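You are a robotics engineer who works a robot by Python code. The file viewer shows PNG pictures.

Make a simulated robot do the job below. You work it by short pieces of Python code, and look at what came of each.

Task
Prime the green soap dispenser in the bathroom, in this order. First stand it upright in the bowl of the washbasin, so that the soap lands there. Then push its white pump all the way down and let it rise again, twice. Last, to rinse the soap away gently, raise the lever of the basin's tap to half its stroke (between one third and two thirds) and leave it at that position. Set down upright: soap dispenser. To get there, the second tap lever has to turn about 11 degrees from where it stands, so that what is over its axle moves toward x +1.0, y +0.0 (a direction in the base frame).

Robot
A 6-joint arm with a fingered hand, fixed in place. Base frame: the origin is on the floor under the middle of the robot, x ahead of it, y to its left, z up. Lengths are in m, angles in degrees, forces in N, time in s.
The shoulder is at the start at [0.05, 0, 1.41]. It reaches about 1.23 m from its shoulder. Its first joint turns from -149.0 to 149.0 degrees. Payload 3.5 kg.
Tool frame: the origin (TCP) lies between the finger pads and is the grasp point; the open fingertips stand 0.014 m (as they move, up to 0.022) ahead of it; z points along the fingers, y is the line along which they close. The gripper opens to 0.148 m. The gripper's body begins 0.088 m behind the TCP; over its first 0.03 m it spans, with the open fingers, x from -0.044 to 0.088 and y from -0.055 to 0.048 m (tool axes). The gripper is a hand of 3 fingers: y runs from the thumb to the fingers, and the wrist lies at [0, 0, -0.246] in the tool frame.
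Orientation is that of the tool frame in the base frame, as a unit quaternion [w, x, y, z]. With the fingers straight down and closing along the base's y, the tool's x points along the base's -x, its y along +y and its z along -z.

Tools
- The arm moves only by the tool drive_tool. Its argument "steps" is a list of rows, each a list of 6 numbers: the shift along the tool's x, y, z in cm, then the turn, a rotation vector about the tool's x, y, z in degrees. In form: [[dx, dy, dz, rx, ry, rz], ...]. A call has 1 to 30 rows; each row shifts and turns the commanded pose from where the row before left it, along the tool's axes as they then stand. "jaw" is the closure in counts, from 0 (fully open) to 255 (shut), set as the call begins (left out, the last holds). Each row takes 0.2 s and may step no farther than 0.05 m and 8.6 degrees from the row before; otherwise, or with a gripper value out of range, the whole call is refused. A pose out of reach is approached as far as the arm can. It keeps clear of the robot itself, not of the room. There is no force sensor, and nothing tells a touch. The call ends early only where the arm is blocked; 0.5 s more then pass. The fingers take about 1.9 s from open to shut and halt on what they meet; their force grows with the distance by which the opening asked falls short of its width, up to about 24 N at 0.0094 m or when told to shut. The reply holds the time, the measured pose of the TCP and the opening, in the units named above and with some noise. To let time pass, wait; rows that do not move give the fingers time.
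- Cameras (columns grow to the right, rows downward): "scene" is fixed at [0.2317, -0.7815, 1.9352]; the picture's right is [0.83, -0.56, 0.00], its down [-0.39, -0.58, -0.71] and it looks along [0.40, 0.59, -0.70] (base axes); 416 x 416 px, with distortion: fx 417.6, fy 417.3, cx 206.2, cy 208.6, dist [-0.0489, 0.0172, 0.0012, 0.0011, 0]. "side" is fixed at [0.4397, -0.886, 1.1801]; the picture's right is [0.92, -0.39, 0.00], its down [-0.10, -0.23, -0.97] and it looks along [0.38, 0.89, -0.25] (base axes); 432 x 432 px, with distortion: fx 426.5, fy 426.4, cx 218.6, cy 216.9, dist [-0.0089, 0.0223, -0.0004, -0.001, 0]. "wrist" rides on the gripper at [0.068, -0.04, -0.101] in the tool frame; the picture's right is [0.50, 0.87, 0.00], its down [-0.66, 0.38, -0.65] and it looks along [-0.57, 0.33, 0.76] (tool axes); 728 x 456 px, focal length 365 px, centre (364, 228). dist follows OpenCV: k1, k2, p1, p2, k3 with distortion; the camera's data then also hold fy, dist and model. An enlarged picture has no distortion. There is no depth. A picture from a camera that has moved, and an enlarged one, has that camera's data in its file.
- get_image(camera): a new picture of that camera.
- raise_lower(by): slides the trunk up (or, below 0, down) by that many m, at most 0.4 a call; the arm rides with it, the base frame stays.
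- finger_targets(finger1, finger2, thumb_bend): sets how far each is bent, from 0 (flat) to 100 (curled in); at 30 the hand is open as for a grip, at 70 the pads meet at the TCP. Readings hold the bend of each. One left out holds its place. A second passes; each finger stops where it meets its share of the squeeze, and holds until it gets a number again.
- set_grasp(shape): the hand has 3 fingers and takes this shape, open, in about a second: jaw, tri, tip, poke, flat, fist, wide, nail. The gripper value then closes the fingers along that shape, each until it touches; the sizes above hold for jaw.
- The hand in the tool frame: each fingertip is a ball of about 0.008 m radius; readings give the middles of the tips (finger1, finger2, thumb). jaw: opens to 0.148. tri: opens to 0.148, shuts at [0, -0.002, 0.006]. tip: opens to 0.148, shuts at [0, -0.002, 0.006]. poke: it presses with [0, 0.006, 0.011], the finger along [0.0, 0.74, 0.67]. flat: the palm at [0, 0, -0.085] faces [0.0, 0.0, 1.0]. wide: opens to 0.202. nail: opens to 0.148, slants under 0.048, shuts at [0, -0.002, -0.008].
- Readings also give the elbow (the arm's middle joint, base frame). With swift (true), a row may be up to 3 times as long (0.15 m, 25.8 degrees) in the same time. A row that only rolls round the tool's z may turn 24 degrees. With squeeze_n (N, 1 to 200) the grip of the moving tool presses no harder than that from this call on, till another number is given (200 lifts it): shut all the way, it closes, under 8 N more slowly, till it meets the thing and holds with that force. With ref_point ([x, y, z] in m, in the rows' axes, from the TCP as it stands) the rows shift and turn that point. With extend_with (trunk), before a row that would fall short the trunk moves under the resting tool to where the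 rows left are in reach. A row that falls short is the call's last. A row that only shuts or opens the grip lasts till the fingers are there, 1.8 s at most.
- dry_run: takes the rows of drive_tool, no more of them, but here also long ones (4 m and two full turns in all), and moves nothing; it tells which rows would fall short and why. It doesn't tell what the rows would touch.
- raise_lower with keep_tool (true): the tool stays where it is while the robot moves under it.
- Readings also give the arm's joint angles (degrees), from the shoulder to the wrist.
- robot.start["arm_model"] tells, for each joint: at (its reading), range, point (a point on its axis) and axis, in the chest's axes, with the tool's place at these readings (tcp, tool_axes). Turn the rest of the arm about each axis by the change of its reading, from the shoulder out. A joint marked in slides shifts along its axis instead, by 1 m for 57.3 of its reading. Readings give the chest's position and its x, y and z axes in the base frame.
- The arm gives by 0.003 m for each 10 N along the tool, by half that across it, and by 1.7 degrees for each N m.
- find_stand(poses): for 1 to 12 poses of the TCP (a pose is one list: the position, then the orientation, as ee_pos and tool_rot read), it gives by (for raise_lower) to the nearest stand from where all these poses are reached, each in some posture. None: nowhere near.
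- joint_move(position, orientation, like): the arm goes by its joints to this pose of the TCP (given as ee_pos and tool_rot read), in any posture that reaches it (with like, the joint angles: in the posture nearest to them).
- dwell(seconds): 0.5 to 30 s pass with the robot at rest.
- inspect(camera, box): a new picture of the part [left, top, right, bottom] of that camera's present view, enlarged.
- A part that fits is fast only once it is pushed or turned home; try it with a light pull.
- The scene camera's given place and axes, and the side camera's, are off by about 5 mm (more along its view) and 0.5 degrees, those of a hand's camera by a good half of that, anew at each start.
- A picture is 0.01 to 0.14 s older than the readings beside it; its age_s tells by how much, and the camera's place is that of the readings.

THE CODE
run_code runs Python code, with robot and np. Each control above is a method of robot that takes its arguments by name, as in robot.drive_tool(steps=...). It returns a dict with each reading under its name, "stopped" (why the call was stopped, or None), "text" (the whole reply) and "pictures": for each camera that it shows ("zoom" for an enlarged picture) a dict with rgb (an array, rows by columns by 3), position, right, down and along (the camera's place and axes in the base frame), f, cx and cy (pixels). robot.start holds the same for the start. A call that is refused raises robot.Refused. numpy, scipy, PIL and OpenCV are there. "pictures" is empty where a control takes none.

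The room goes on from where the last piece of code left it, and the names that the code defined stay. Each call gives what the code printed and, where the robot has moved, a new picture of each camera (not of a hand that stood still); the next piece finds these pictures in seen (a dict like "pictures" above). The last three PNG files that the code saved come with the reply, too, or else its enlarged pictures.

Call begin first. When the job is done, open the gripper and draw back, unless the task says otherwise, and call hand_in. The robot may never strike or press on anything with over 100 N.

Request:
begin()

```text
The code runs in /workdir/runs/start0.
clock: 0.0
ee_pos: [0.6176, 0.1599, 1.1631]
tool_rot: [-0.001, 0.0, 1.0, 0.0]
opening: 0.1477
shape: jaw
bend: [30.0, 30.0, 30.0]
fingertips: [[0.0705, 0.0412, 0.006], [-0.0709, 0.0416, 0.0062], [0.0002, -0.0818, 0.0055]]
joint angles: [-15.7, 0.0, 4.3, 4.3, 0.0, -90.0, -74.3]
elbow: [0.5207, 0.1341, 1.4114]
trunk travel left (down, up): [-0.925, 0.045]
chest position: [-0.0001, -0.0003, 1.4085]
chest axes: [[1.0, 0.0, 0.0], [0.0, 1.0, -0.0001], [0.0, 0.0001, 1.0]]
at 0 s; pictures: scene, wrist, side
```

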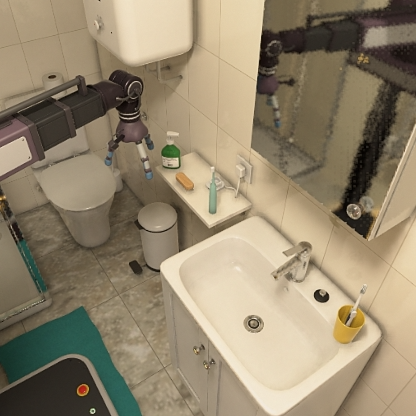

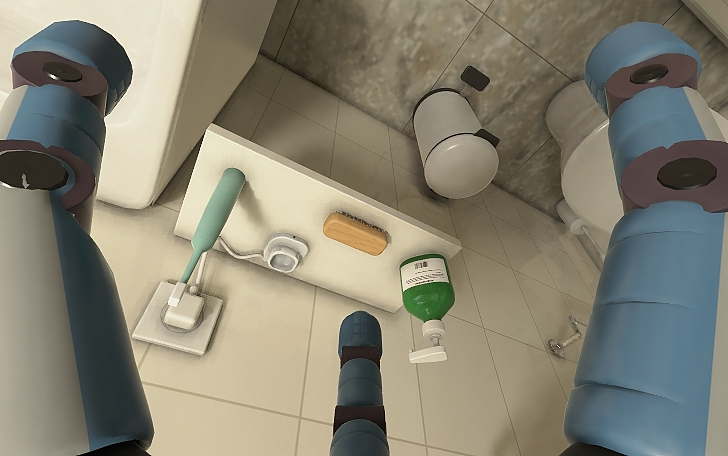

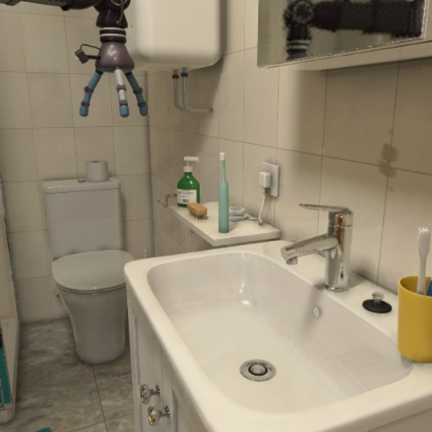

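```python
import json
from PIL import Image
st=robot.start
for k,v in st.items():
    if k!='pictures': print(k, v)
for c,p in st['pictures'].items():
    print(c,{k:v for k,v in p.items() if k!='rgb'})
z1=robot.inspect(camera='side',box=[160,140,240,220])
z2=robot.inspect(camera='side',box=[270,180,400,310])
z3=robot.inspect(camera='scene',box=[255,220,345,310])
for z in (z1,z2,z3):
    print({k:v for k,v in z['pictures']['zoom'].items() if k!='rgb'}, z['pictures']['zoom']['rgb'].shape)
```

```text
stopped None
text clock: 0.0
ee_pos: [0.6176, 0.1599, 1.1631]
tool_rot: [-0.001, 0.0, 1.0, 0.0]
opening: 0.1477
shape: jaw
bend: [30.0, 30.0, 30.0]
fingertips: [[0.0705, 0.0412, 0.006], [-0.0709, 0.0416, 0.0062], [0.0002, -0.0818, 0.0055]]
joint angles: [-15.7, 0.0, 4.3, 4.3, 0.0, -90.0, -74.3]
elbow: [0.5207, 0.1341, 1.4114]
trunk travel left (down, up): [-0.925, 0.045]
chest position: [-0.0001, -0.0003, 1.4085]
chest axes: [[1.0, 0.0, 0.0], [0.0, 1.0, -0.0001], [0.0, 0.0001, 1.0]]
clock 0.0
ee_pos [0.6176, 0.1599, 1.1631]
tool_rot [-0.001, 0.0, 1.0, 0.0]
opening 0.1477
shape jaw
bend [30.0, 30.0, 30.0]
fingertips [[0.0705, 0.0412, 0.006], [-0.0709, 0.0416, 0.0062], [0.0002, -0.0818, 0.0055]]
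joint angles [-15.7, 0.0, 4.3, 4.3, 0.0, -90.0, -74.3]
elbow [0.5207, 0.1341, 1.4114]
trunk travel left (down, up) [-0.925, 0.045]
chest position [-0.0001, -0.0003, 1.4085]
chest axes [[1.0, 0.0, 0.0], [0.0, 1.0, -0.0001], [0.0, 0.0001, 1.0]]
arm_model {'at': [-15.72, 0.0, 4.27, 4.28, 0.0, -90.0, -74.29], 'range': [[-147.0, 147.0], [0.0, 0.0], [0.0, 16.0], [0.0, 16.0], [-164.0, 164.0], [-115.0, 115.0], [-172.0, 172.0]], 'point': [[0.05, -0.0001, -0.1099], [0.0501, -0.0001, 0.0001], [0.4299, 0.1068, 0.0001], [0.521, 0.1324, 0.0001], [0.521, 0.1324, 0.0001], [0.6172, 0.1595, 0.0001], [0.6172, 0.1595, -0.0649]], 'axis': [[0.0, 0.0001, -1.0], [0.0, 0.0, 0.0], [0.9626, 0.2709, 0.0], [0.9626, 0.2709, 0.0], [0.9626, 0.2709, 0.0], [0.2709, -0.9626, 0.0], [-0.0001, 0.0, -1.0]], 'slides': [False, False, True, True, False, False, False], 'tcp': [0.6172, 0.1595, -0.2456], 'tool_axes': [[-1.0, -0.0001, 0.0001], [-0.0001, 1.0, 0.0], [-0.0001, 0.0, -1.0]]}
scene {'position': array([ 0.2317, -0.7815,  1.9352]), 'right': array([ 0.8277, -0.5612,  0.    ]), 'down': array([-0.3941, -0.5812, -0.7119]), 'along': array([ 0.3996,  0.5892, -0.7023]), 'f': 417.6, 'cx': 206.2, 'cy': 208.6, 'fy': 417.3, 'dist': array([-0.0489,  0.0172,  0.0012,  0.0011,  0.    ]), 'model': 'radial', 'age_s': 0.043}
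wrist {'position': array([0.549 , 0.1196, 1.2658]), 'right': array([-4.991e-01,  8.665e-01,  2.000e-04]), 'down': array([0.6559, 0.3777, 0.6536]), 'along': array([ 0.5662,  0.3263, -0.7569]), 'f': 364.7, 'cx': 364.0, 'cy': 228.0, 'age_s': 0.052}
side {'position': array([ 0.4397, -0.886 ,  1.1801]), 'right': array([ 0.9217, -0.3879,  0.    ]), 'down': array([-0.0981, -0.2331, -0.9675]), 'along': array([ 0.3753,  0.8918, -0.2528]), 'f': 426.5, 'cx': 218.6, 'cy': 216.9, 'fy': 426.4, 'dist': array([-0.0089,  0.0223, -0.0004, -0.001 ,  0.    ]), 'model': 'radial', 'age_s': 0.054}
{'position': array([ 0.4397, -0.886 ,  1.1801]), 'right': array([ 0.9217, -0.3879,  0.    ]), 'down': array([-0.0981, -0.2331, -0.9675]), 'along': array([ 0.3753,  0.8918, -0.2528]), 'f': 2301.0, 'cx': 316.0, 'cy': 415.0, 'age_s': 0.054} (432, 432, 3)
{'position': array([ 0.4397, -0.886 ,  1.1801]), 'right': array([ 0.9217, -0.3879,  0.    ]), 'down': array([-0.0981, -0.2331, -0.9675]), 'along': array([ 0.3753,  0.8918, -0.2528]), 'f': 1412.7, 'cx': -170.4, 'cy': 122.5, 'age_s': 0.054} (432, 432, 3)
{'position': array([ 0.2317, -0.7815,  1.9352]), 'right': array([ 0.8277, -0.5612,  0.    ]), 'down': array([-0.3941, -0.5812, -0.7119]), 'along': array([ 0.3996,  0.5892, -0.7023]), 'f': 1911.7, 'cx': -223.4, 'cy': -51.7, 'age_s': 0.043} (416, 416, 3)
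at 0 s; pictures: 002_zoom.png, 003_zoom.png, 004_zoom.png
```

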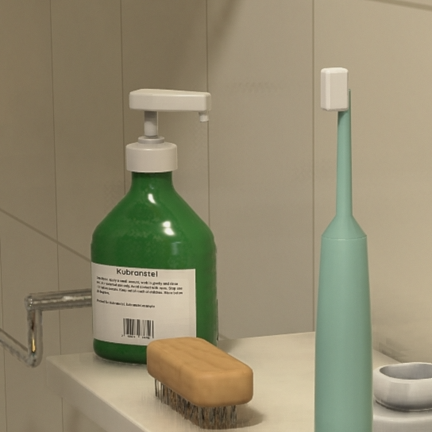

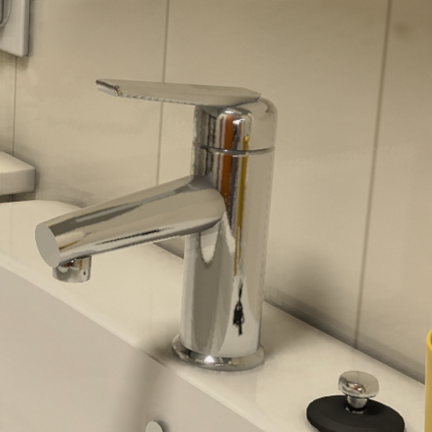

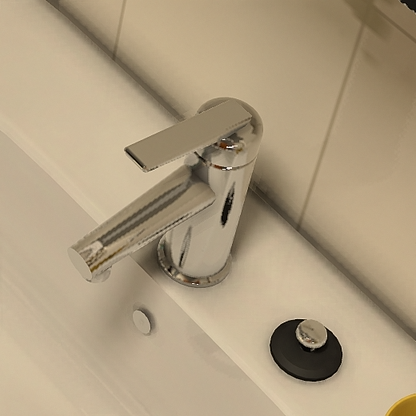

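```python
import cv2
from scipy.spatial.transform import Rotation as Rot
def ray(p,u,v):
    f=p['f']; fy=p.get('fy',f)
    if 'dist' in p and p['dist'] is not None:
        K=np.array([[f,0,p['cx']],[0,fy,p['cy']],[0,0,1.]])
        x,y=cv2.undistortPoints(np.array([[[u,v]]],float),K,np.array(p['dist'],float))[0,0]
    else:
        x,y=(u-p['cx'])/f,(v-p['cy'])/fy
    d=np.array(p['along'])+x*np.array(p['right'])+y*np.array(p['down'])
    return np.array(p['position'],float),d/np.linalg.norm(d)
def tri(*obs):
    A=np.zeros((3,3));b=np.zeros(3);rs=[]
    for p,u,v in obs:
        o,d=ray(p,u,v);M=np.eye(3)-np.outer(d,d);A+=M;b+=M@o;rs.append((o,M))
    X=np.linalg.solve(A,b)
    return X.round(4),[round(float(np.linalg.norm(M@(X-o))),4) for o,M in rs]
def onplane(p,u,v,val,ax=2):
    o,d=ray(p,u,v);t=(val-o[ax])/d[ax];return (o+t*d).round(4)
def proj(p,X):
    X=np.array(X,float)-p['position']
    c=np.array([X@p['right'],X@p['down'],X@p['along']])
    x,y=c[0]/c[2],c[1]/c[2]
    if 'dist' in p:
        k1,k2,p1,p2,k3=p['dist'];r2=x*x+y*y;s=1+k1*r2+k2*r2*r2+k3*r2**3
        x,y=x*s+2*p1*x*y+p2*(r2+2*x*x),y*s+p1*(r2+2*y*y)+2*p2*x*y
    return np.array([p['cx']+p['f']*x,p['cy']+p.get('fy',p['f'])*y])
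def zoom(cam,box):
    return robot.inspect(camera=cam,box=[int(b) for b in box])['pictures']['zoom']
def save(p,name,s=1):
    im=Image.fromarray(p['rgb'])
    if s!=1: im=im.resize((int(im.width*s),int(im.height*s)),Image.LANCZOS)
    im.save(name)
Zs1=z1['pictures']['zoom'];Zs2=z2['pictures']['zoom'];Zc3=z3['pictures']['zoom']
P0=st['pictures']
Zc1=zoom('scene',[137,115,207,185])
Zw1=zoom('wrist',[340,240,540,370])
Zc2=zoom('scene',[150,200,390,416])
for z in (Zc1,Zw1,Zc2): print(z['rgb'].shape,z['f'],z['cx'],z['cy'])
```

```text
(416, 416, 3) 2461.7 410.5 555.0
(456, 728, 3) 1279.1 97.4 -42.1
(416, 416, 3) 713.2 97.2 49.4
at 0 s; pictures: 005_zoom.png, 006_zoom.png, 007_zoom.png
```

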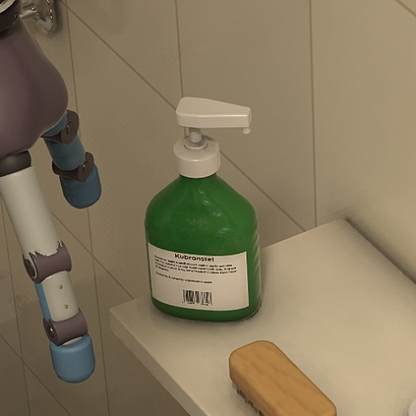

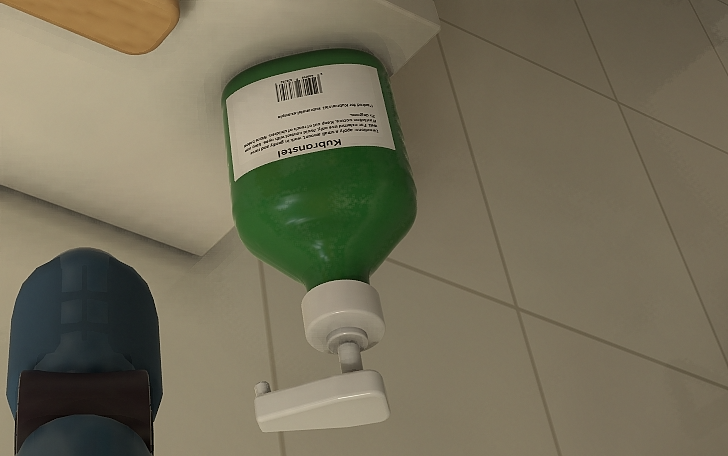

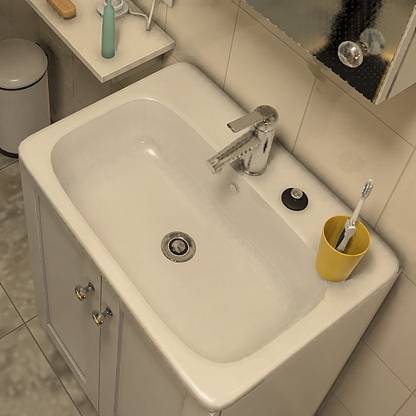

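```python
print('nozzle tip',tri((Zs1,204,119),(Zc1,246,131),(Zw1,261,386)))
print('stem top',tri((Zs1,151,112),(Zc1,195,129),(Zw1,351,372)))
print('stem bottom',tri((Zs1,151,136),(Zc1,196,141),(Zw1,348,345)))
print('label tl',tri((Zs1,92,262),(Zc1,149,244),(Zw1,397,148)))
print('label tr',tri((Zs1,196,269),(Zc1,246,253),(Zw1,236,181)))
print('label br',tri((Zc1,248,306),(Zw1,226,98)))
print('label bl',tri((Zs1,93,338),(Zc1,153,297),(Zw1,378,68)))
print('shelf far front corner',tri((Zs1,46,357),(Zc1,109,309),(Zw1,440,23)))
print('shelf far back corner',tri((Zc1,343,218),(Zw1,201,256)))
print('drain',tri((P0['side'],258,370),(Zc2,178,246)))
print('lever tip far',tri((Zs2,97,81),(Zc3,125,149)))
print('lever tip near',tri((Zs2,119,88),(Zc3,145,168)))
print('spout end',tri((Zs2,47,245),(Zc3,80,264)))
print('plug',tri((Zs2,358,380),(Zc3,312,332)))
print('overflow',tri((P0['side'],317,311),(Zc3,142,321)))
print('tap base',tri((Zs2,218,352),(Zc3,195,257)))
print('toothbrush top',tri((P0['side'],222,153),(P0['scene'],212,167),(P0['wrist'],173,303)))
print('shelf near front',tri((P0['side'],215,240),(P0['scene'],210,225),(P0['wrist'],210,124)))
print('shelf near back',tri((P0['side'],279,231),(P0['scene'],252,205),(P0['wrist'],175,233)))
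print('mirror corner', tri((P0['side'],258,67),(P0['scene'],251,149)))
```

```text
nozzle tip (array([0.9004, 0.3915, 1.0035]), [0.0054, 0.0052, 0.0022])
stem top (array([0.8732, 0.4113, 1.0058]), [0.0067, 0.0061, 0.0034])
stem bottom (array([0.8755, 0.4155, 0.9918]), [0.0054, 0.0052, 0.0025])
label tl (array([0.8399, 0.4271, 0.9155]), [0.0062, 0.0057, 0.003])
label tr (array([0.8899, 0.3813, 0.9156]), [0.0062, 0.0062, 0.0026])
label br (array([0.8855, 0.3802, 0.8694]), [0.0029, 0.0029])
label bl (array([0.84  , 0.428 , 0.8687]), [0.0057, 0.0056, 0.0024])
shelf far front corner (array([0.8147, 0.4461, 0.8554]), [0.0061, 0.0047, 0.0018])
shelf far back corner (array([1.0033, 0.4432, 0.857 ]), [0.0037, 0.0037])
drain (array([ 0.7627, -0.2857,  0.7127]), [0.0073, 0.0073])
lever tip far (array([ 0.8405, -0.2783,  1.0141]), [0.0053, 0.0053])
lever tip near (array([ 0.841 , -0.2969,  1.0143]), [0.0057, 0.0057])
spout end (array([ 0.8077, -0.2884,  0.9317]), [0.0056, 0.0056])
plug (array([ 0.9275, -0.3896,  0.878 ]), [0.0053, 0.0053])
overflow (array([ 0.8816, -0.2905,  0.81  ]), [0.0064, 0.0064])
tap base (array([ 0.9215, -0.2904,  0.8534]), [0.0053, 0.0053])
toothbrush top (array([0.8602, 0.1029, 1.0633]), [0.0048, 0.0054, 0.0011])
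shelf near front (array([0.8163, 0.0527, 0.851 ]), [0.0096, 0.0028, 0.0069])
shelf near back (array([1.0057, 0.0521, 0.8541]), [0.0046, 0.0067, 0.0033])
mirror corner (array([ 0.8562, -0.087 ,  1.253 ]), [0.0049, 0.0049])
at 0 s; pictures: none, as the robot has not moved
```

```python
print(robot.dry_run(steps=[[0,0,4,0,0,0]]*4)['text'])
print(robot.dry_run(steps=[[-4,0,0,0,0,0]]*6)['text'])
print(robot.dry_run(steps=[[0,0,0,0,0,20]]*6)['text'])
Za=zoom('side',[110,0,250,140])
Zb=zoom('scene',[70,0,230,160])
Zd=zoom('side',[110,220,432,432])
```

```text
would fall short: row 1, 2, 3, 4 (row 1: the arm can't take that pose from this posture; short by 0.039 m and 0.0 degrees; no clear posture reaches the last pose from here; with extend_with the robot looks for a place from which the rows are in reach)
fingertips at the last pose, as now bent (base frame): [[0.546, 0.201, 0.998], [0.688, 0.201, 0.998], [0.617, 0.078, 0.998]]
every row is in reach
fingertips at the last pose, as now bent (base frame): [[0.786, 0.201, 1.158], [0.928, 0.201, 1.158], [0.857, 0.078, 1.158]]
every row is in reach
fingertips at the last pose, as now bent (base frame): [[0.688, 0.201, 1.158], [0.617, 0.078, 1.158], [0.546, 0.201, 1.158]]
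at 0 s; pictures: scene, wrist, side, 011_zoom.png, 012_zoom.png, 013_zoom.png
```

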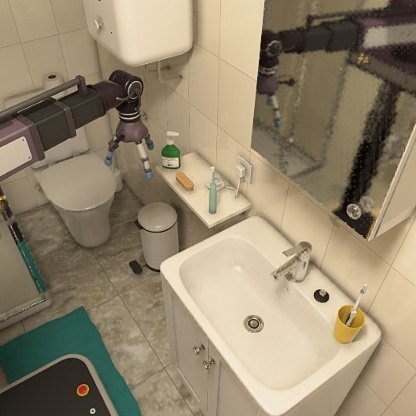

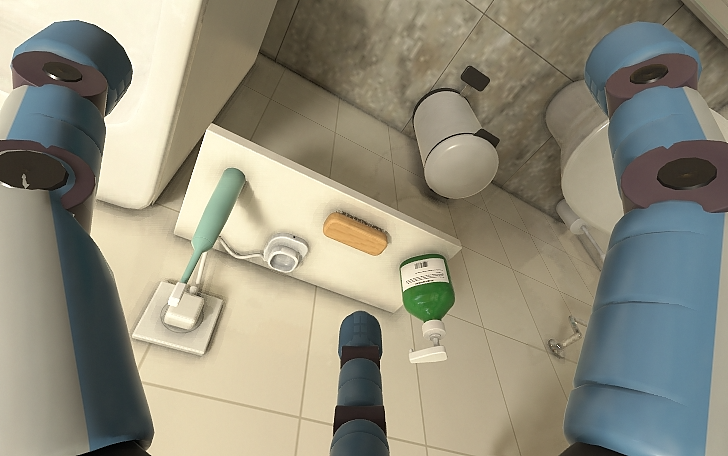

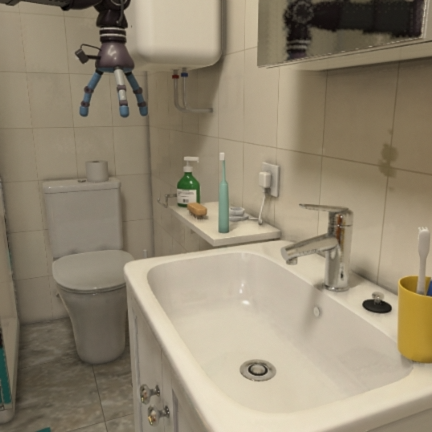

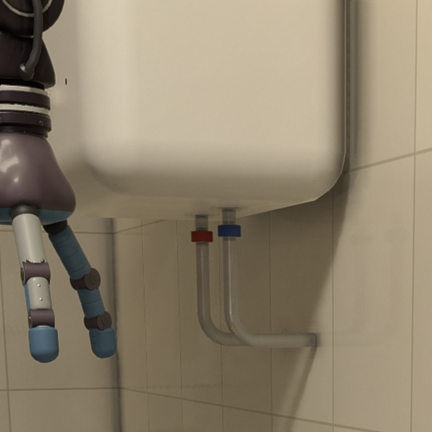

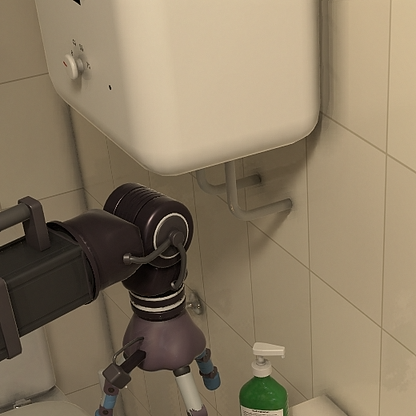

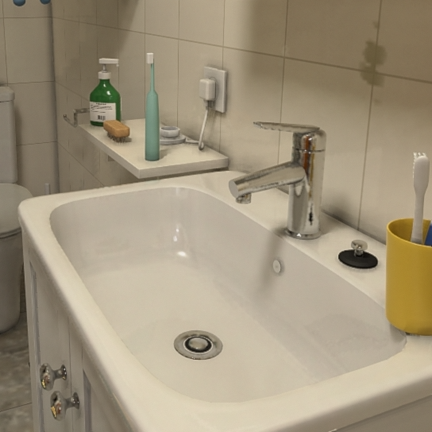

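```python
print('boiler back corner',tri((Za,345,165),(Zb,319,112)), onplane(Za,347,100,1.0,0), onplane(Zb,319,60,1.0,0))
print('boiler front corner',tri((Za,100,185),(Zb,160,165)))
print('pipe end',tri((Za,315,340),(Zb,289,205)))
S=P0['scene'];D=P0['side']
for n,uv in dict(fl=(160,268),bl=(257,215),br=(381,330)).items(): print(n,onplane(S,*uv,0.855))
for uv in [(20,150),(183,63),(400,265),(215,408),(52,155),(148,98),(327,290),(225,362),(130,265),(240,185)]: print(uv,onplane(Zc2,*uv,0.855))
print('cup',onplane(Zc2,337,262,0.855), 'mirror near corner',onplane(S,367,240,1.253))
print('cup brush',tri((Zd,421,154),(Zc2,370,182)))
```

```text
boiler back corner (array([1.0017, 0.4312, 1.3377]), [0.0038, 0.0038]) [1.     0.4134 1.3979] [1.     0.4323 1.4052]
boiler front corner (array([0.7605, 0.4537, 1.3138]), [0.0049, 0.0049])
pipe end (array([1.0039, 0.5243, 1.1627]), [0.0052, 0.0052])
fl [ 0.57   -0.0174  0.855 ]
bl [ 0.9803 -0.006   0.855 ]
br [ 0.9828 -0.5664  0.855 ]
(20, 150) [ 0.5741 -0.0172  0.855 ]
(183, 63) [ 0.9736 -0.011   0.855 ]
(400, 265) [ 0.9756 -0.5752  0.855 ]
(215, 408) [ 0.5762 -0.5734  0.855 ]
(52, 155) [ 0.6179 -0.061   0.855 ]
(148, 98) [ 0.8528 -0.0483  0.855 ]
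(327, 290) [ 0.843  -0.5382  0.855 ]
(225, 362) [ 0.6312 -0.5324  0.855 ]
(130, 265) [ 0.6067 -0.3251  0.855 ]
(240, 185) [ 0.8641 -0.3091  0.855 ]
cup [ 0.8937 -0.5131  0.855 ] mirror near corner [ 0.8546 -0.4856  1.253 ]
cup brush (array([ 0.9264, -0.4833,  1.0205]), [0.0108, 0.0108])
at 0 s; pictures: none, as the robot has not moved
```

```python
print('boiler bottom via pipe', onplane(Za,228,208,0.524,1), onplane(Za,202,215,0.60,1))
last={'r':st}
def Rq(q): return Rot.from_quat([q[1],q[2],q[3],q[0]])
def upd(r,show=True):
    last['r']=r
    if show: print('t',r['clock'],'pos',r['ee_pos'],'rot',r['tool_rot'],'open',r['opening'],'bend',r['bend'],'J',r['joint angles'],'stopped',r['stopped'])
    return r
def pose():
    r=last['r']; return np.array(r['ee_pos'],float),Rq(r['tool_rot'])
def rows_to(p0,R0,p1,R1,step=0.03,astep=6.0):
    dp=np.array(p1)-p0; rv=(R0.inv()*R1).as_rotvec()
    n=max(1,int(np.ceil(max(np.linalg.norm(dp)/step,np.degrees(np.linalg.norm(rv))/astep))))
    rows=[];R=R0
    for i in range(n):
        rows.append([float(x) for x in list(R.inv().apply(dp/n)*100)+list(np.degrees(rv/n))])
        R=R*Rot.from_rotvec(rv/n)
    return rows
Rdown=Rot.from_matrix(np.array([[-1,0,0],[0,1,0],[0,0,-1.]]))
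def Rz(a): return Rot.from_euler('z',a,degrees=True)
def move(p1=None,R1=None,step=0.03,astep=6.0,dry=False,**kw):
    p0,R0=pose()
    p1=p0 if p1 is None else np.array(p1,float); R1=R0 if R1 is None else R1
    rows=rows_to(p0,R0,p1,R1,step,astep)
    if dry:
        print(robot.dry_run(steps=rows[:30])['text']); return
    for i in range(0,len(rows),30):
        r=upd(robot.drive_tool(steps=rows[i:i+30],**kw))
        if r['stopped']: print(r['text']); break
    return r
def lift(by,**kw): return upd(robot.raise_lower(by=float(by),**kw))
def jaw(j,n=3,**kw):
    r=upd(robot.drive_tool(steps=[[0]*6]*n,jaw=int(j),**kw)); print('  tips',r['fingertips']); return r
for j in (100,150,180,200,220,255):
    r=jaw(j)
print(r['text'])
Zh=zoom('side',[70,30,160,130])
```

```text
boiler bottom via pipe [0.9097 0.524  1.3012] [0.9043 0.6    1.2993]
t 1.9 pos [0.6176, 0.1599, 1.163] rot [-0.001, 0.0, 1.0, 0.0] open 0.0899 bend [46.0, 46.0, 46.0] J [-15.7, 0.0, 4.3, 4.3, 0.0, -90.0, -74.3] stopped None
  tips [[0.045, 0.0253, 0.0058], [-0.0449, 0.0262, 0.0055], [0.0, -0.0521, 0.0055]]
t 3.4 pos [0.6177, 0.1599, 1.163] rot [-0.001, 0.0, 1.0, 0.0] open 0.0589 bend [54.0, 54.0, 54.0] J [-15.7, 0.0, 4.3, 4.3, 0.0, -90.0, -74.3] stopped None
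  tips [[0.0323, 0.02, 0.0065], [-0.0317, 0.0193, 0.0054], [0.0002, -0.0375, 0.006]]
t 4.5 pos [0.6177, 0.1599, 1.163] rot [-0.001, 0.0, 1.0, 0.0] open 0.0435 bend [58.0, 58.0, 58.0] J [-15.7, 0.0, 4.3, 4.3, 0.0, -90.0, -74.3] stopped None
  tips [[0.0249, 0.0144, 0.0061], [-0.0253, 0.0152, 0.0056], [0.0, -0.0303, 0.0062]]
t 5.8 pos [0.6176, 0.1599, 1.163] rot [-0.001, 0.0, 1.0, 0.0] open 0.0322 bend [62.0, 62.0, 61.0] J [-15.7, 0.0, 4.3, 4.3, 0.0, -90.0, -74.3] stopped None
  tips [[0.0203, 0.0122, 0.0065], [-0.0197, 0.0119, 0.0063], [0.0002, -0.024, 0.0066]]
t 7.0 pos [0.6176, 0.1599, 1.163] rot [-0.001, 0.0, 1.0, 0.0] open 0.0198 bend [65.0, 65.0, 64.0] J [-15.7, 0.0, 4.3, 4.3, 0.0, -90.0, -74.3] stopped None
  tips [[0.0151, 0.009, 0.0062], [-0.0155, 0.0088, 0.0061], [-0.0003, -0.0181, 0.0065]]
t 8.7 pos [0.6176, 0.1599, 1.1631] rot [-0.001, 0.0, 1.0, 0.0] open 0.0 bend [71.0, 71.0, 70.0] J [-15.7, 0.0, 4.3, 4.3, 0.0, -90.0, -74.3] stopped None
  tips [[0.0048, 0.0033, 0.0059], [-0.0054, 0.0034, 0.0061], [-0.0008, -0.0064, 0.0045]]
clock: 8.7
ee_pos: [0.6176, 0.1599, 1.1631]
tool_rot: [-0.001, 0.0, 1.0, 0.0]
opening: 0.0
shape: jaw
bend: [71.0, 71.0, 70.0]
fingertips: [[0.0048, 0.0033, 0.0059], [-0.0054, 0.0034, 0.0061], [-0.0008, -0.0064, 0.0045]]
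joint angles: [-15.7, 0.0, 4.3, 4.3, 0.0, -90.0, -74.3]
elbow: [0.5207, 0.1341, 1.4114]
joints allow a turn about the tool's z of: [240.0, -90.0]
trunk travel left (down, up): [-0.925, 0.045]
chest position: [-0.0, -0.0003, 1.4085]
chest axes: [[1.0, 0.0, 0.0], [0.0, 1.0, -0.0001], [0.0, 0.0001, 1.0]]
at 9 s; pictures: scene, wrist, side, 021_zoom.png
```

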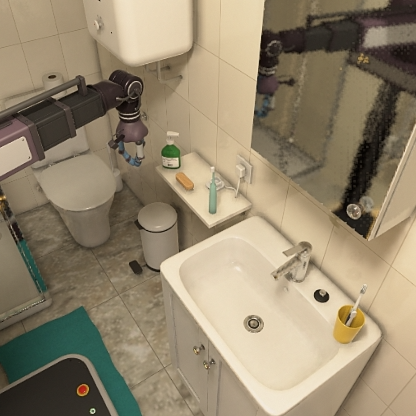

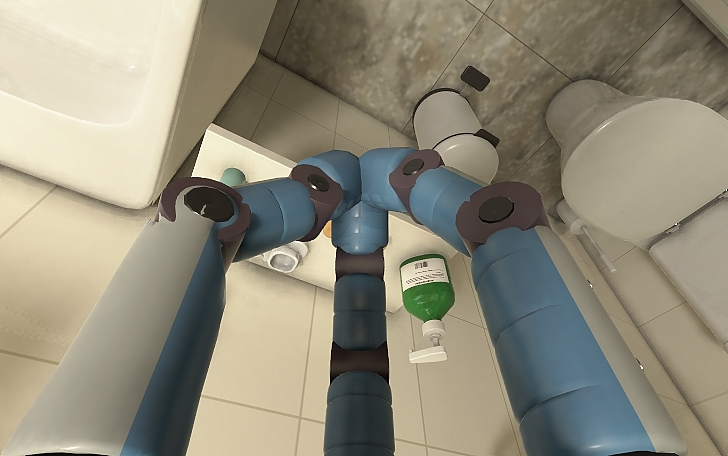

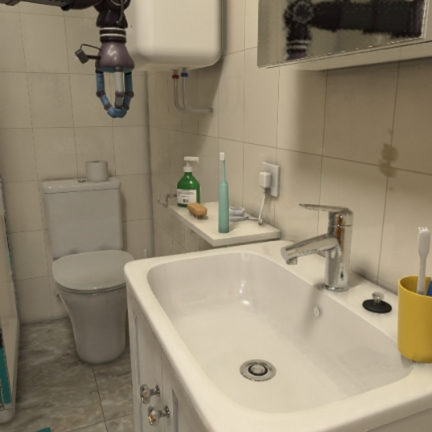

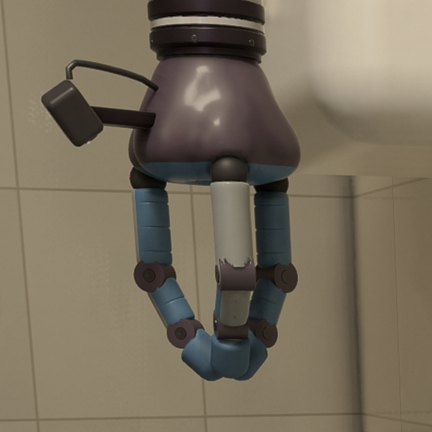

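```python
jaw(0)
lift(-0.08)
z=pose()[0][2]
move([0.66,-0.33,z],Rdown)
W1=robot.get_image(camera='wrist')['pictures']['wrist']
```

```text
t 10.2 pos [0.6176, 0.1599, 1.163] rot [-0.001, 0.0, 1.0, 0.0] open 0.148 bend [30.0, 30.0, 30.0] J [-15.7, 0.0, 4.3, 4.3, 0.0, -90.0, -74.3] stopped None
  tips [[0.0706, 0.0411, 0.0065], [-0.0706, 0.0413, 0.0051], [0.0003, -0.0823, 0.0058]]
t 11.8 pos [0.6172, 0.1586, 1.0843] rot [-0.001, 0.0, 1.0, 0.0] open 0.148 bend [30.0, 30.0, 30.0] J [-15.7, 0.0, 4.3, 4.3, 0.0, -90.0, -74.3] stopped None
t 15.9 pos [0.6595, -0.3292, 1.0853] rot [-0.001, 0.0, 1.0, 0.0] open 0.148 bend [30.0, 30.0, 30.0] J [28.3, 0.0, 7.3, 7.3, 0.0, -90.0, -118.3] stopped None
at 16 s; pictures: scene, wrist, side
```

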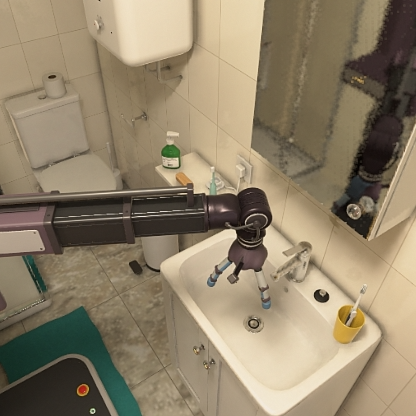

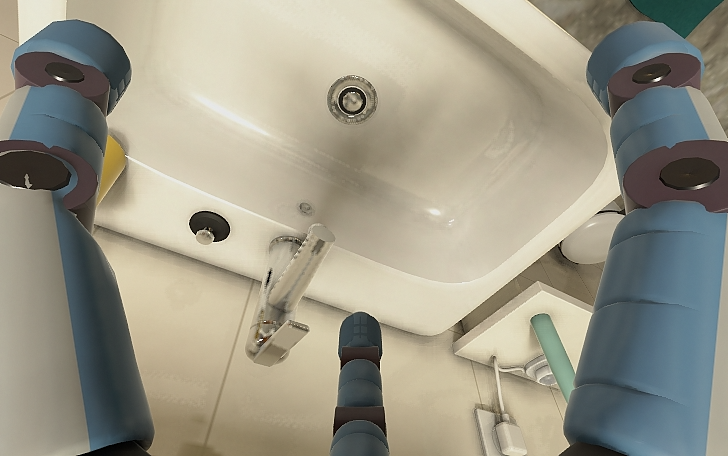

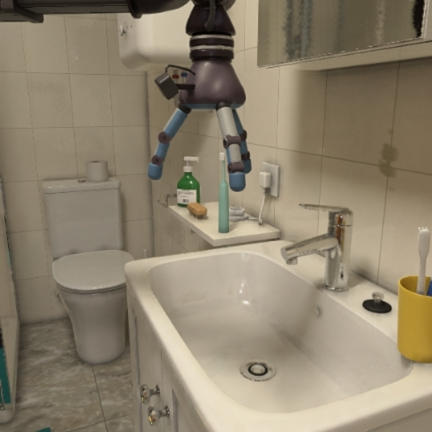

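```python
A_dr=zoom('wrist',[272,50,432,150]); save(A_dr,'a1.png')
A_tap=zoom('wrist',[170,210,426,370]); save(A_tap,'a2.png')
move([0.66,-0.17,z],Rz(-60)*Rdown)
W2=robot.get_image(camera='wrist')['pictures']['wrist']
```

```text
t 18.5 pos [0.6612, -0.1686, 1.0842] rot [0.001, 0.499, 0.867, 0.0] open 0.148 bend [30.0, 30.0, 30.0] J [15.6, 0.0, 5.5, 5.5, 0.1, -89.9, -45.6] stopped None
at 18 s; pictures: scene, wrist, side, a1.png, a2.png
```

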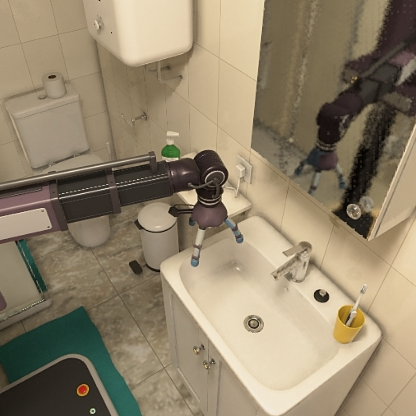

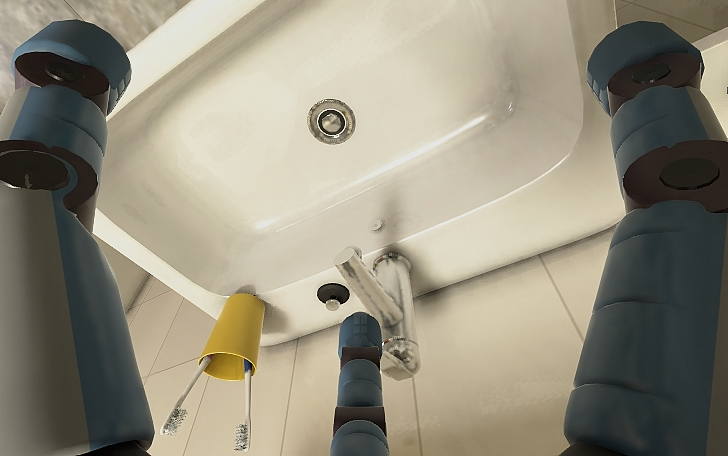

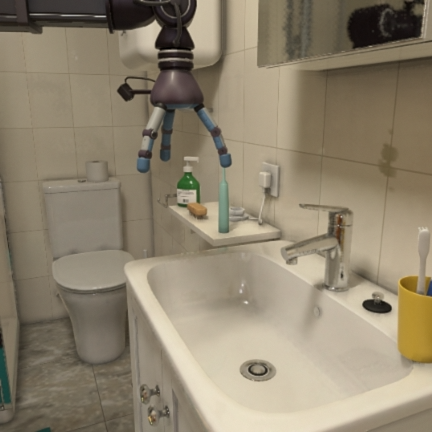

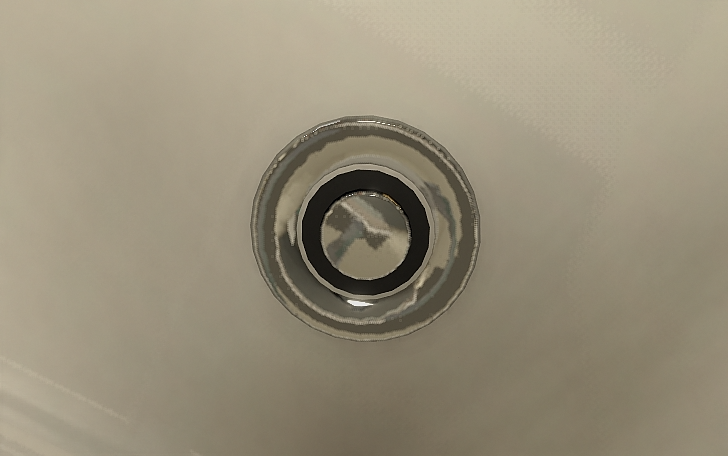

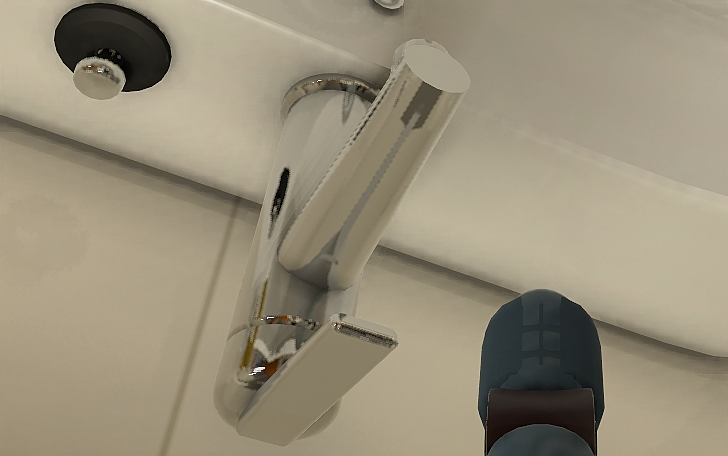

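```python
B_dr=zoom('wrist',[251,72,411,172]); save(B_dr,'b1.png')
move([0.68,-0.15,z],Rz(-85)*Rdown)
W3=robot.get_image(camera='wrist')['pictures']['wrist']
c=proj(W3,[0.87,-0.29,0.96]);print(c)
C_tap=zoom('wrist',[c[0]-128,c[1]-80,c[0]+128,c[1]+80]); save(C_tap,'c2.png')
c=proj(W3,[0.763,-0.286,0.713]);print(c)
C_dr=zoom('wrist',[c[0]-80,c[1]-50,c[0]+80,c[1]+50]); save(C_dr,'c1.png')
```

```text
t 19.9 pos [0.6788, -0.1527, 1.0842] rot [0.0, 0.677, 0.736, 0.0] open 0.148 bend [30.0, 30.0, 30.0] J [13.5, 0.0, 5.9, 5.9, 0.0, -89.9, -18.3] stopped None
[441.38046169 308.44547585]
[358.60588787 135.97095266]
at 20 s; pictures: scene, wrist, side, b1.png, c2.png, c1.png
```

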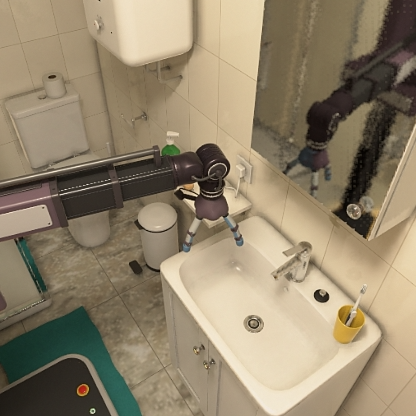

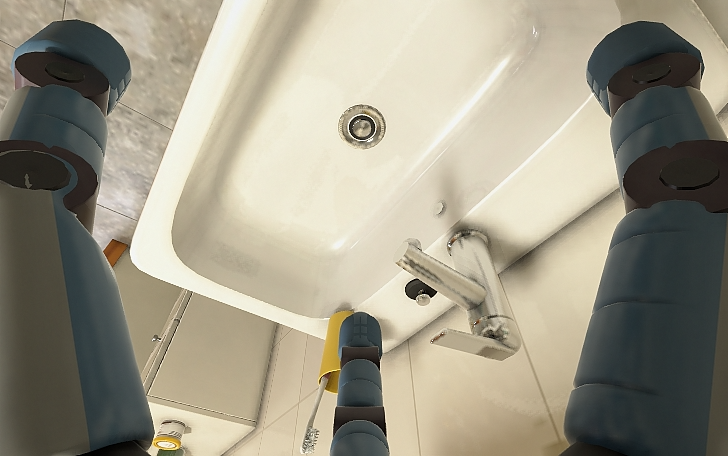

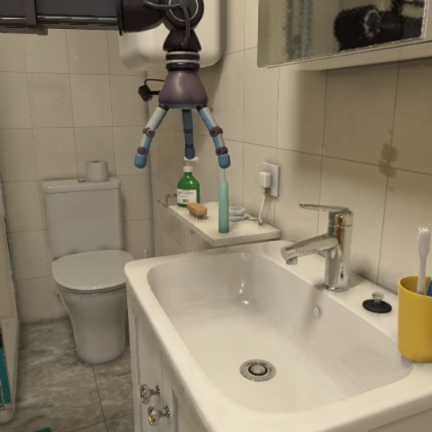

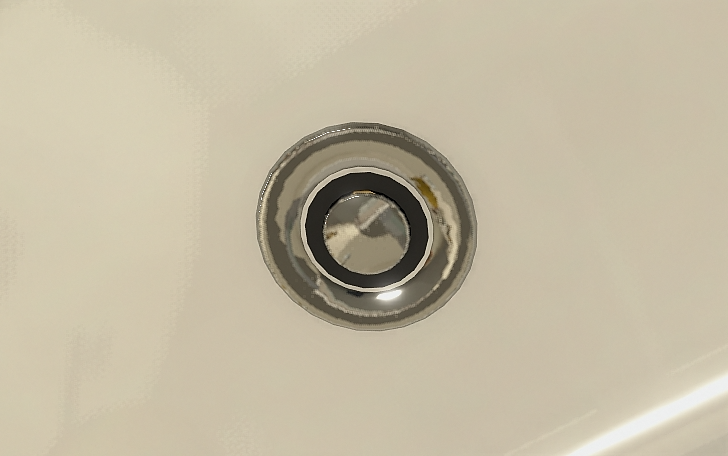

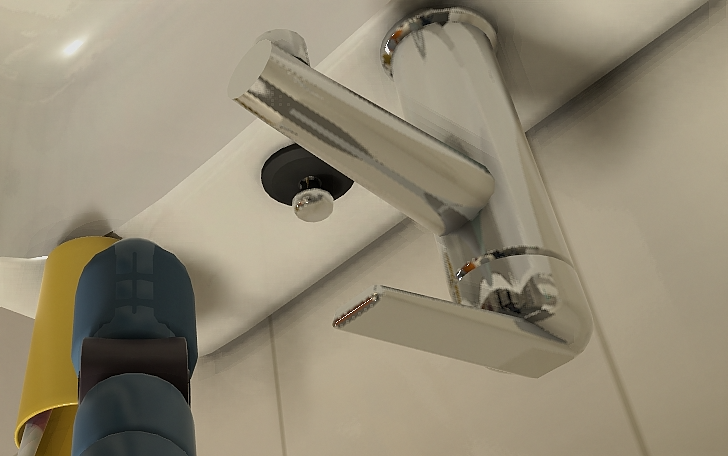

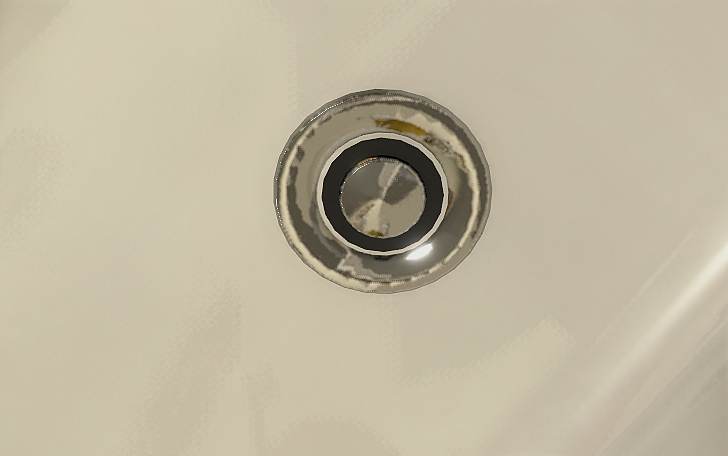

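```python
print('drain',tri((A_dr,365,228),(B_dr,366,226),(C_dr,383,191)))
print('drain+side',tri((A_dr,365,228),(B_dr,366,226),(C_dr,383,191),(Zd,198,345)))
print('plug knob',tri((A_tap,99,79),(C_tap,312,206)))
print('lever tip -y top',tri((A_tap,336,329),(C_tap,334,326)))
print('lever tip +y top',tri((A_tap,396,347),(C_tap,378,299)))
print('lever back -y top',tri((A_tap,237,434),(C_tap,536,378)))
print('lever back +y top',tri((A_tap,285,446),(C_tap,577,355)))
print('spout end',tri((A_tap,438,68),(C_tap,250,70)))
move([0.66,0.0,z],Rz(-30)*Rdown)
move([0.68,0.30,z],Rz(-20)*Rdown)
W4=robot.get_image(camera='wrist')['pictures']['wrist']
c=proj(W4,[0.875,0.413,0.95]);print(c)
```

```text
drain (array([ 0.7698, -0.2844,  0.6837]), [0.0025, 0.0002, 0.0026])
drain+side (array([ 0.7663, -0.281 ,  0.7033]), [0.0068, 0.0037, 0.0061, 0.0086])
plug knob (array([ 0.9474, -0.3873,  0.8556]), [0.0022, 0.0022])
lever tip -y top (array([ 0.851 , -0.2931,  1.0056]), [0.0019, 0.0019])
lever tip +y top (array([ 0.8515, -0.2737,  1.0056]), [0.0015, 0.0015])
lever back -y top (array([ 0.9507, -0.2931,  0.9914]), [0.0017, 0.0017])
lever back +y top (array([ 0.9514, -0.2748,  0.9908]), [0.0017, 0.0017])
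spout end (array([ 0.8183, -0.2837,  0.9168]), [0.0016, 0.0016])
t 22.3 pos [0.6589, 0.0047, 1.0846] rot [0.002, 0.26, 0.966, 0.0] open 0.148 bend [30.0, 30.0, 30.0] J [-0.3, 0.0, 4.8, 4.8, -0.2, -89.8, -59.6] stopped None
t 25.0 pos [0.6788, 0.2979, 1.0846] rot [0.0, 0.174, 0.985, 0.001] open 0.148 bend [30.0, 30.0, 30.0] J [-25.4, 0.0, 7.3, 7.3, 0.0, -89.9, -44.6] stopped None
[442.04861624 294.24853075]
at 25 s; pictures: scene, wrist, side
```

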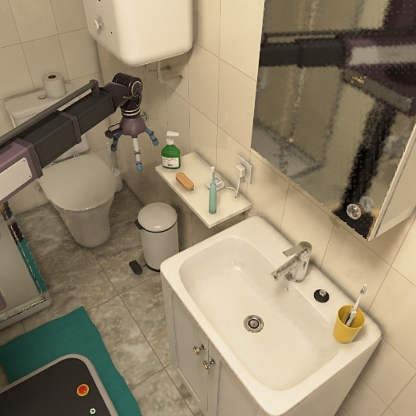

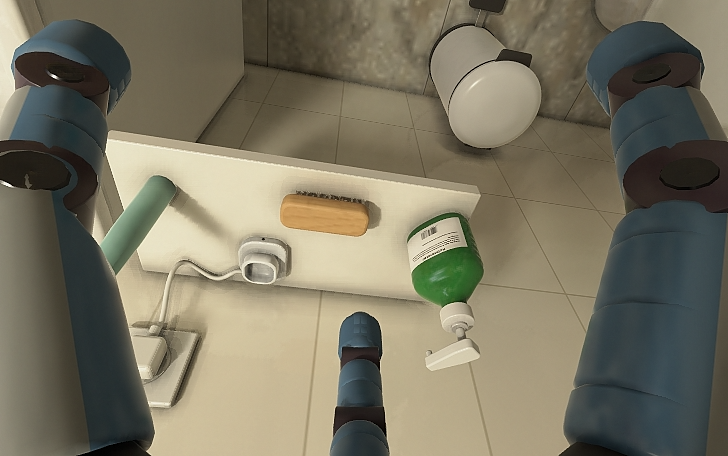

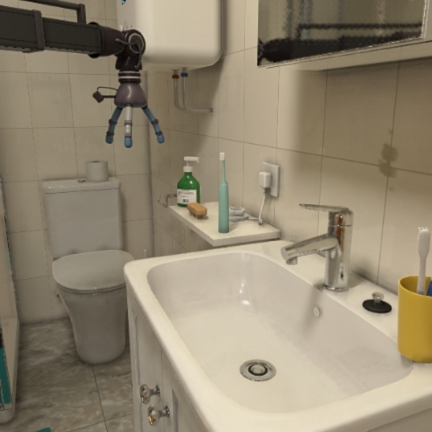

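```python
def zat(X,w=160,name=None,cam='wrist'):
    p=robot.get_image(camera=cam)['pictures'][cam]
    c=proj(p,X); H,Wd=p['rgb'].shape[:2]; h=w*H/Wd
    l=min(max(c[0]-w/2,0),Wd-w); t=min(max(c[1]-h/2,0),H-h)
    zz=zoom(cam,[l,t,l+w,t+h])
    if name: save(zz,name)
    return zz
D1=zat([0.878,0.413,0.955],300,'d1.png')
lift(-0.085)
z=pose()[0][2]
move([0.74,0.27,z],Rz(40)*Rdown)
D2=zat([0.878,0.413,0.955],340,'d2.png')
move([0.70,0.40,z],Rz(-50)*Rdown)
D3=zat([0.878,0.413,0.955],340,'d3.png')
```

```text
t 26.7 pos [0.6793, 0.2975, 0.9998] rot [0.001, 0.174, 0.985, 0.001] open 0.148 bend [30.0, 30.0, 30.0] J [-25.3, 0.0, 7.3, 7.3, 0.1, -89.8, -44.7] stopped None
t 29.5 pos [0.7408, 0.2706, 0.9988] rot [0.001, -0.344, 0.939, 0.0] open 0.148 bend [30.0, 30.0, 30.0] J [-21.5, 0.0, 8.6, 8.6, -0.1, -90.0, -108.7] stopped None
t 33.3 pos [0.6992, 0.4015, 0.9989] rot [-0.003, 0.423, 0.906, 0.001] open 0.148 bend [30.0, 30.0, 30.0] J [-31.6, 0.0, 9.3, 9.3, 0.4, -90.1, -8.4] stopped None
at 33 s; pictures: scene, wrist, side, d1.png, d2.png, d3.png
```

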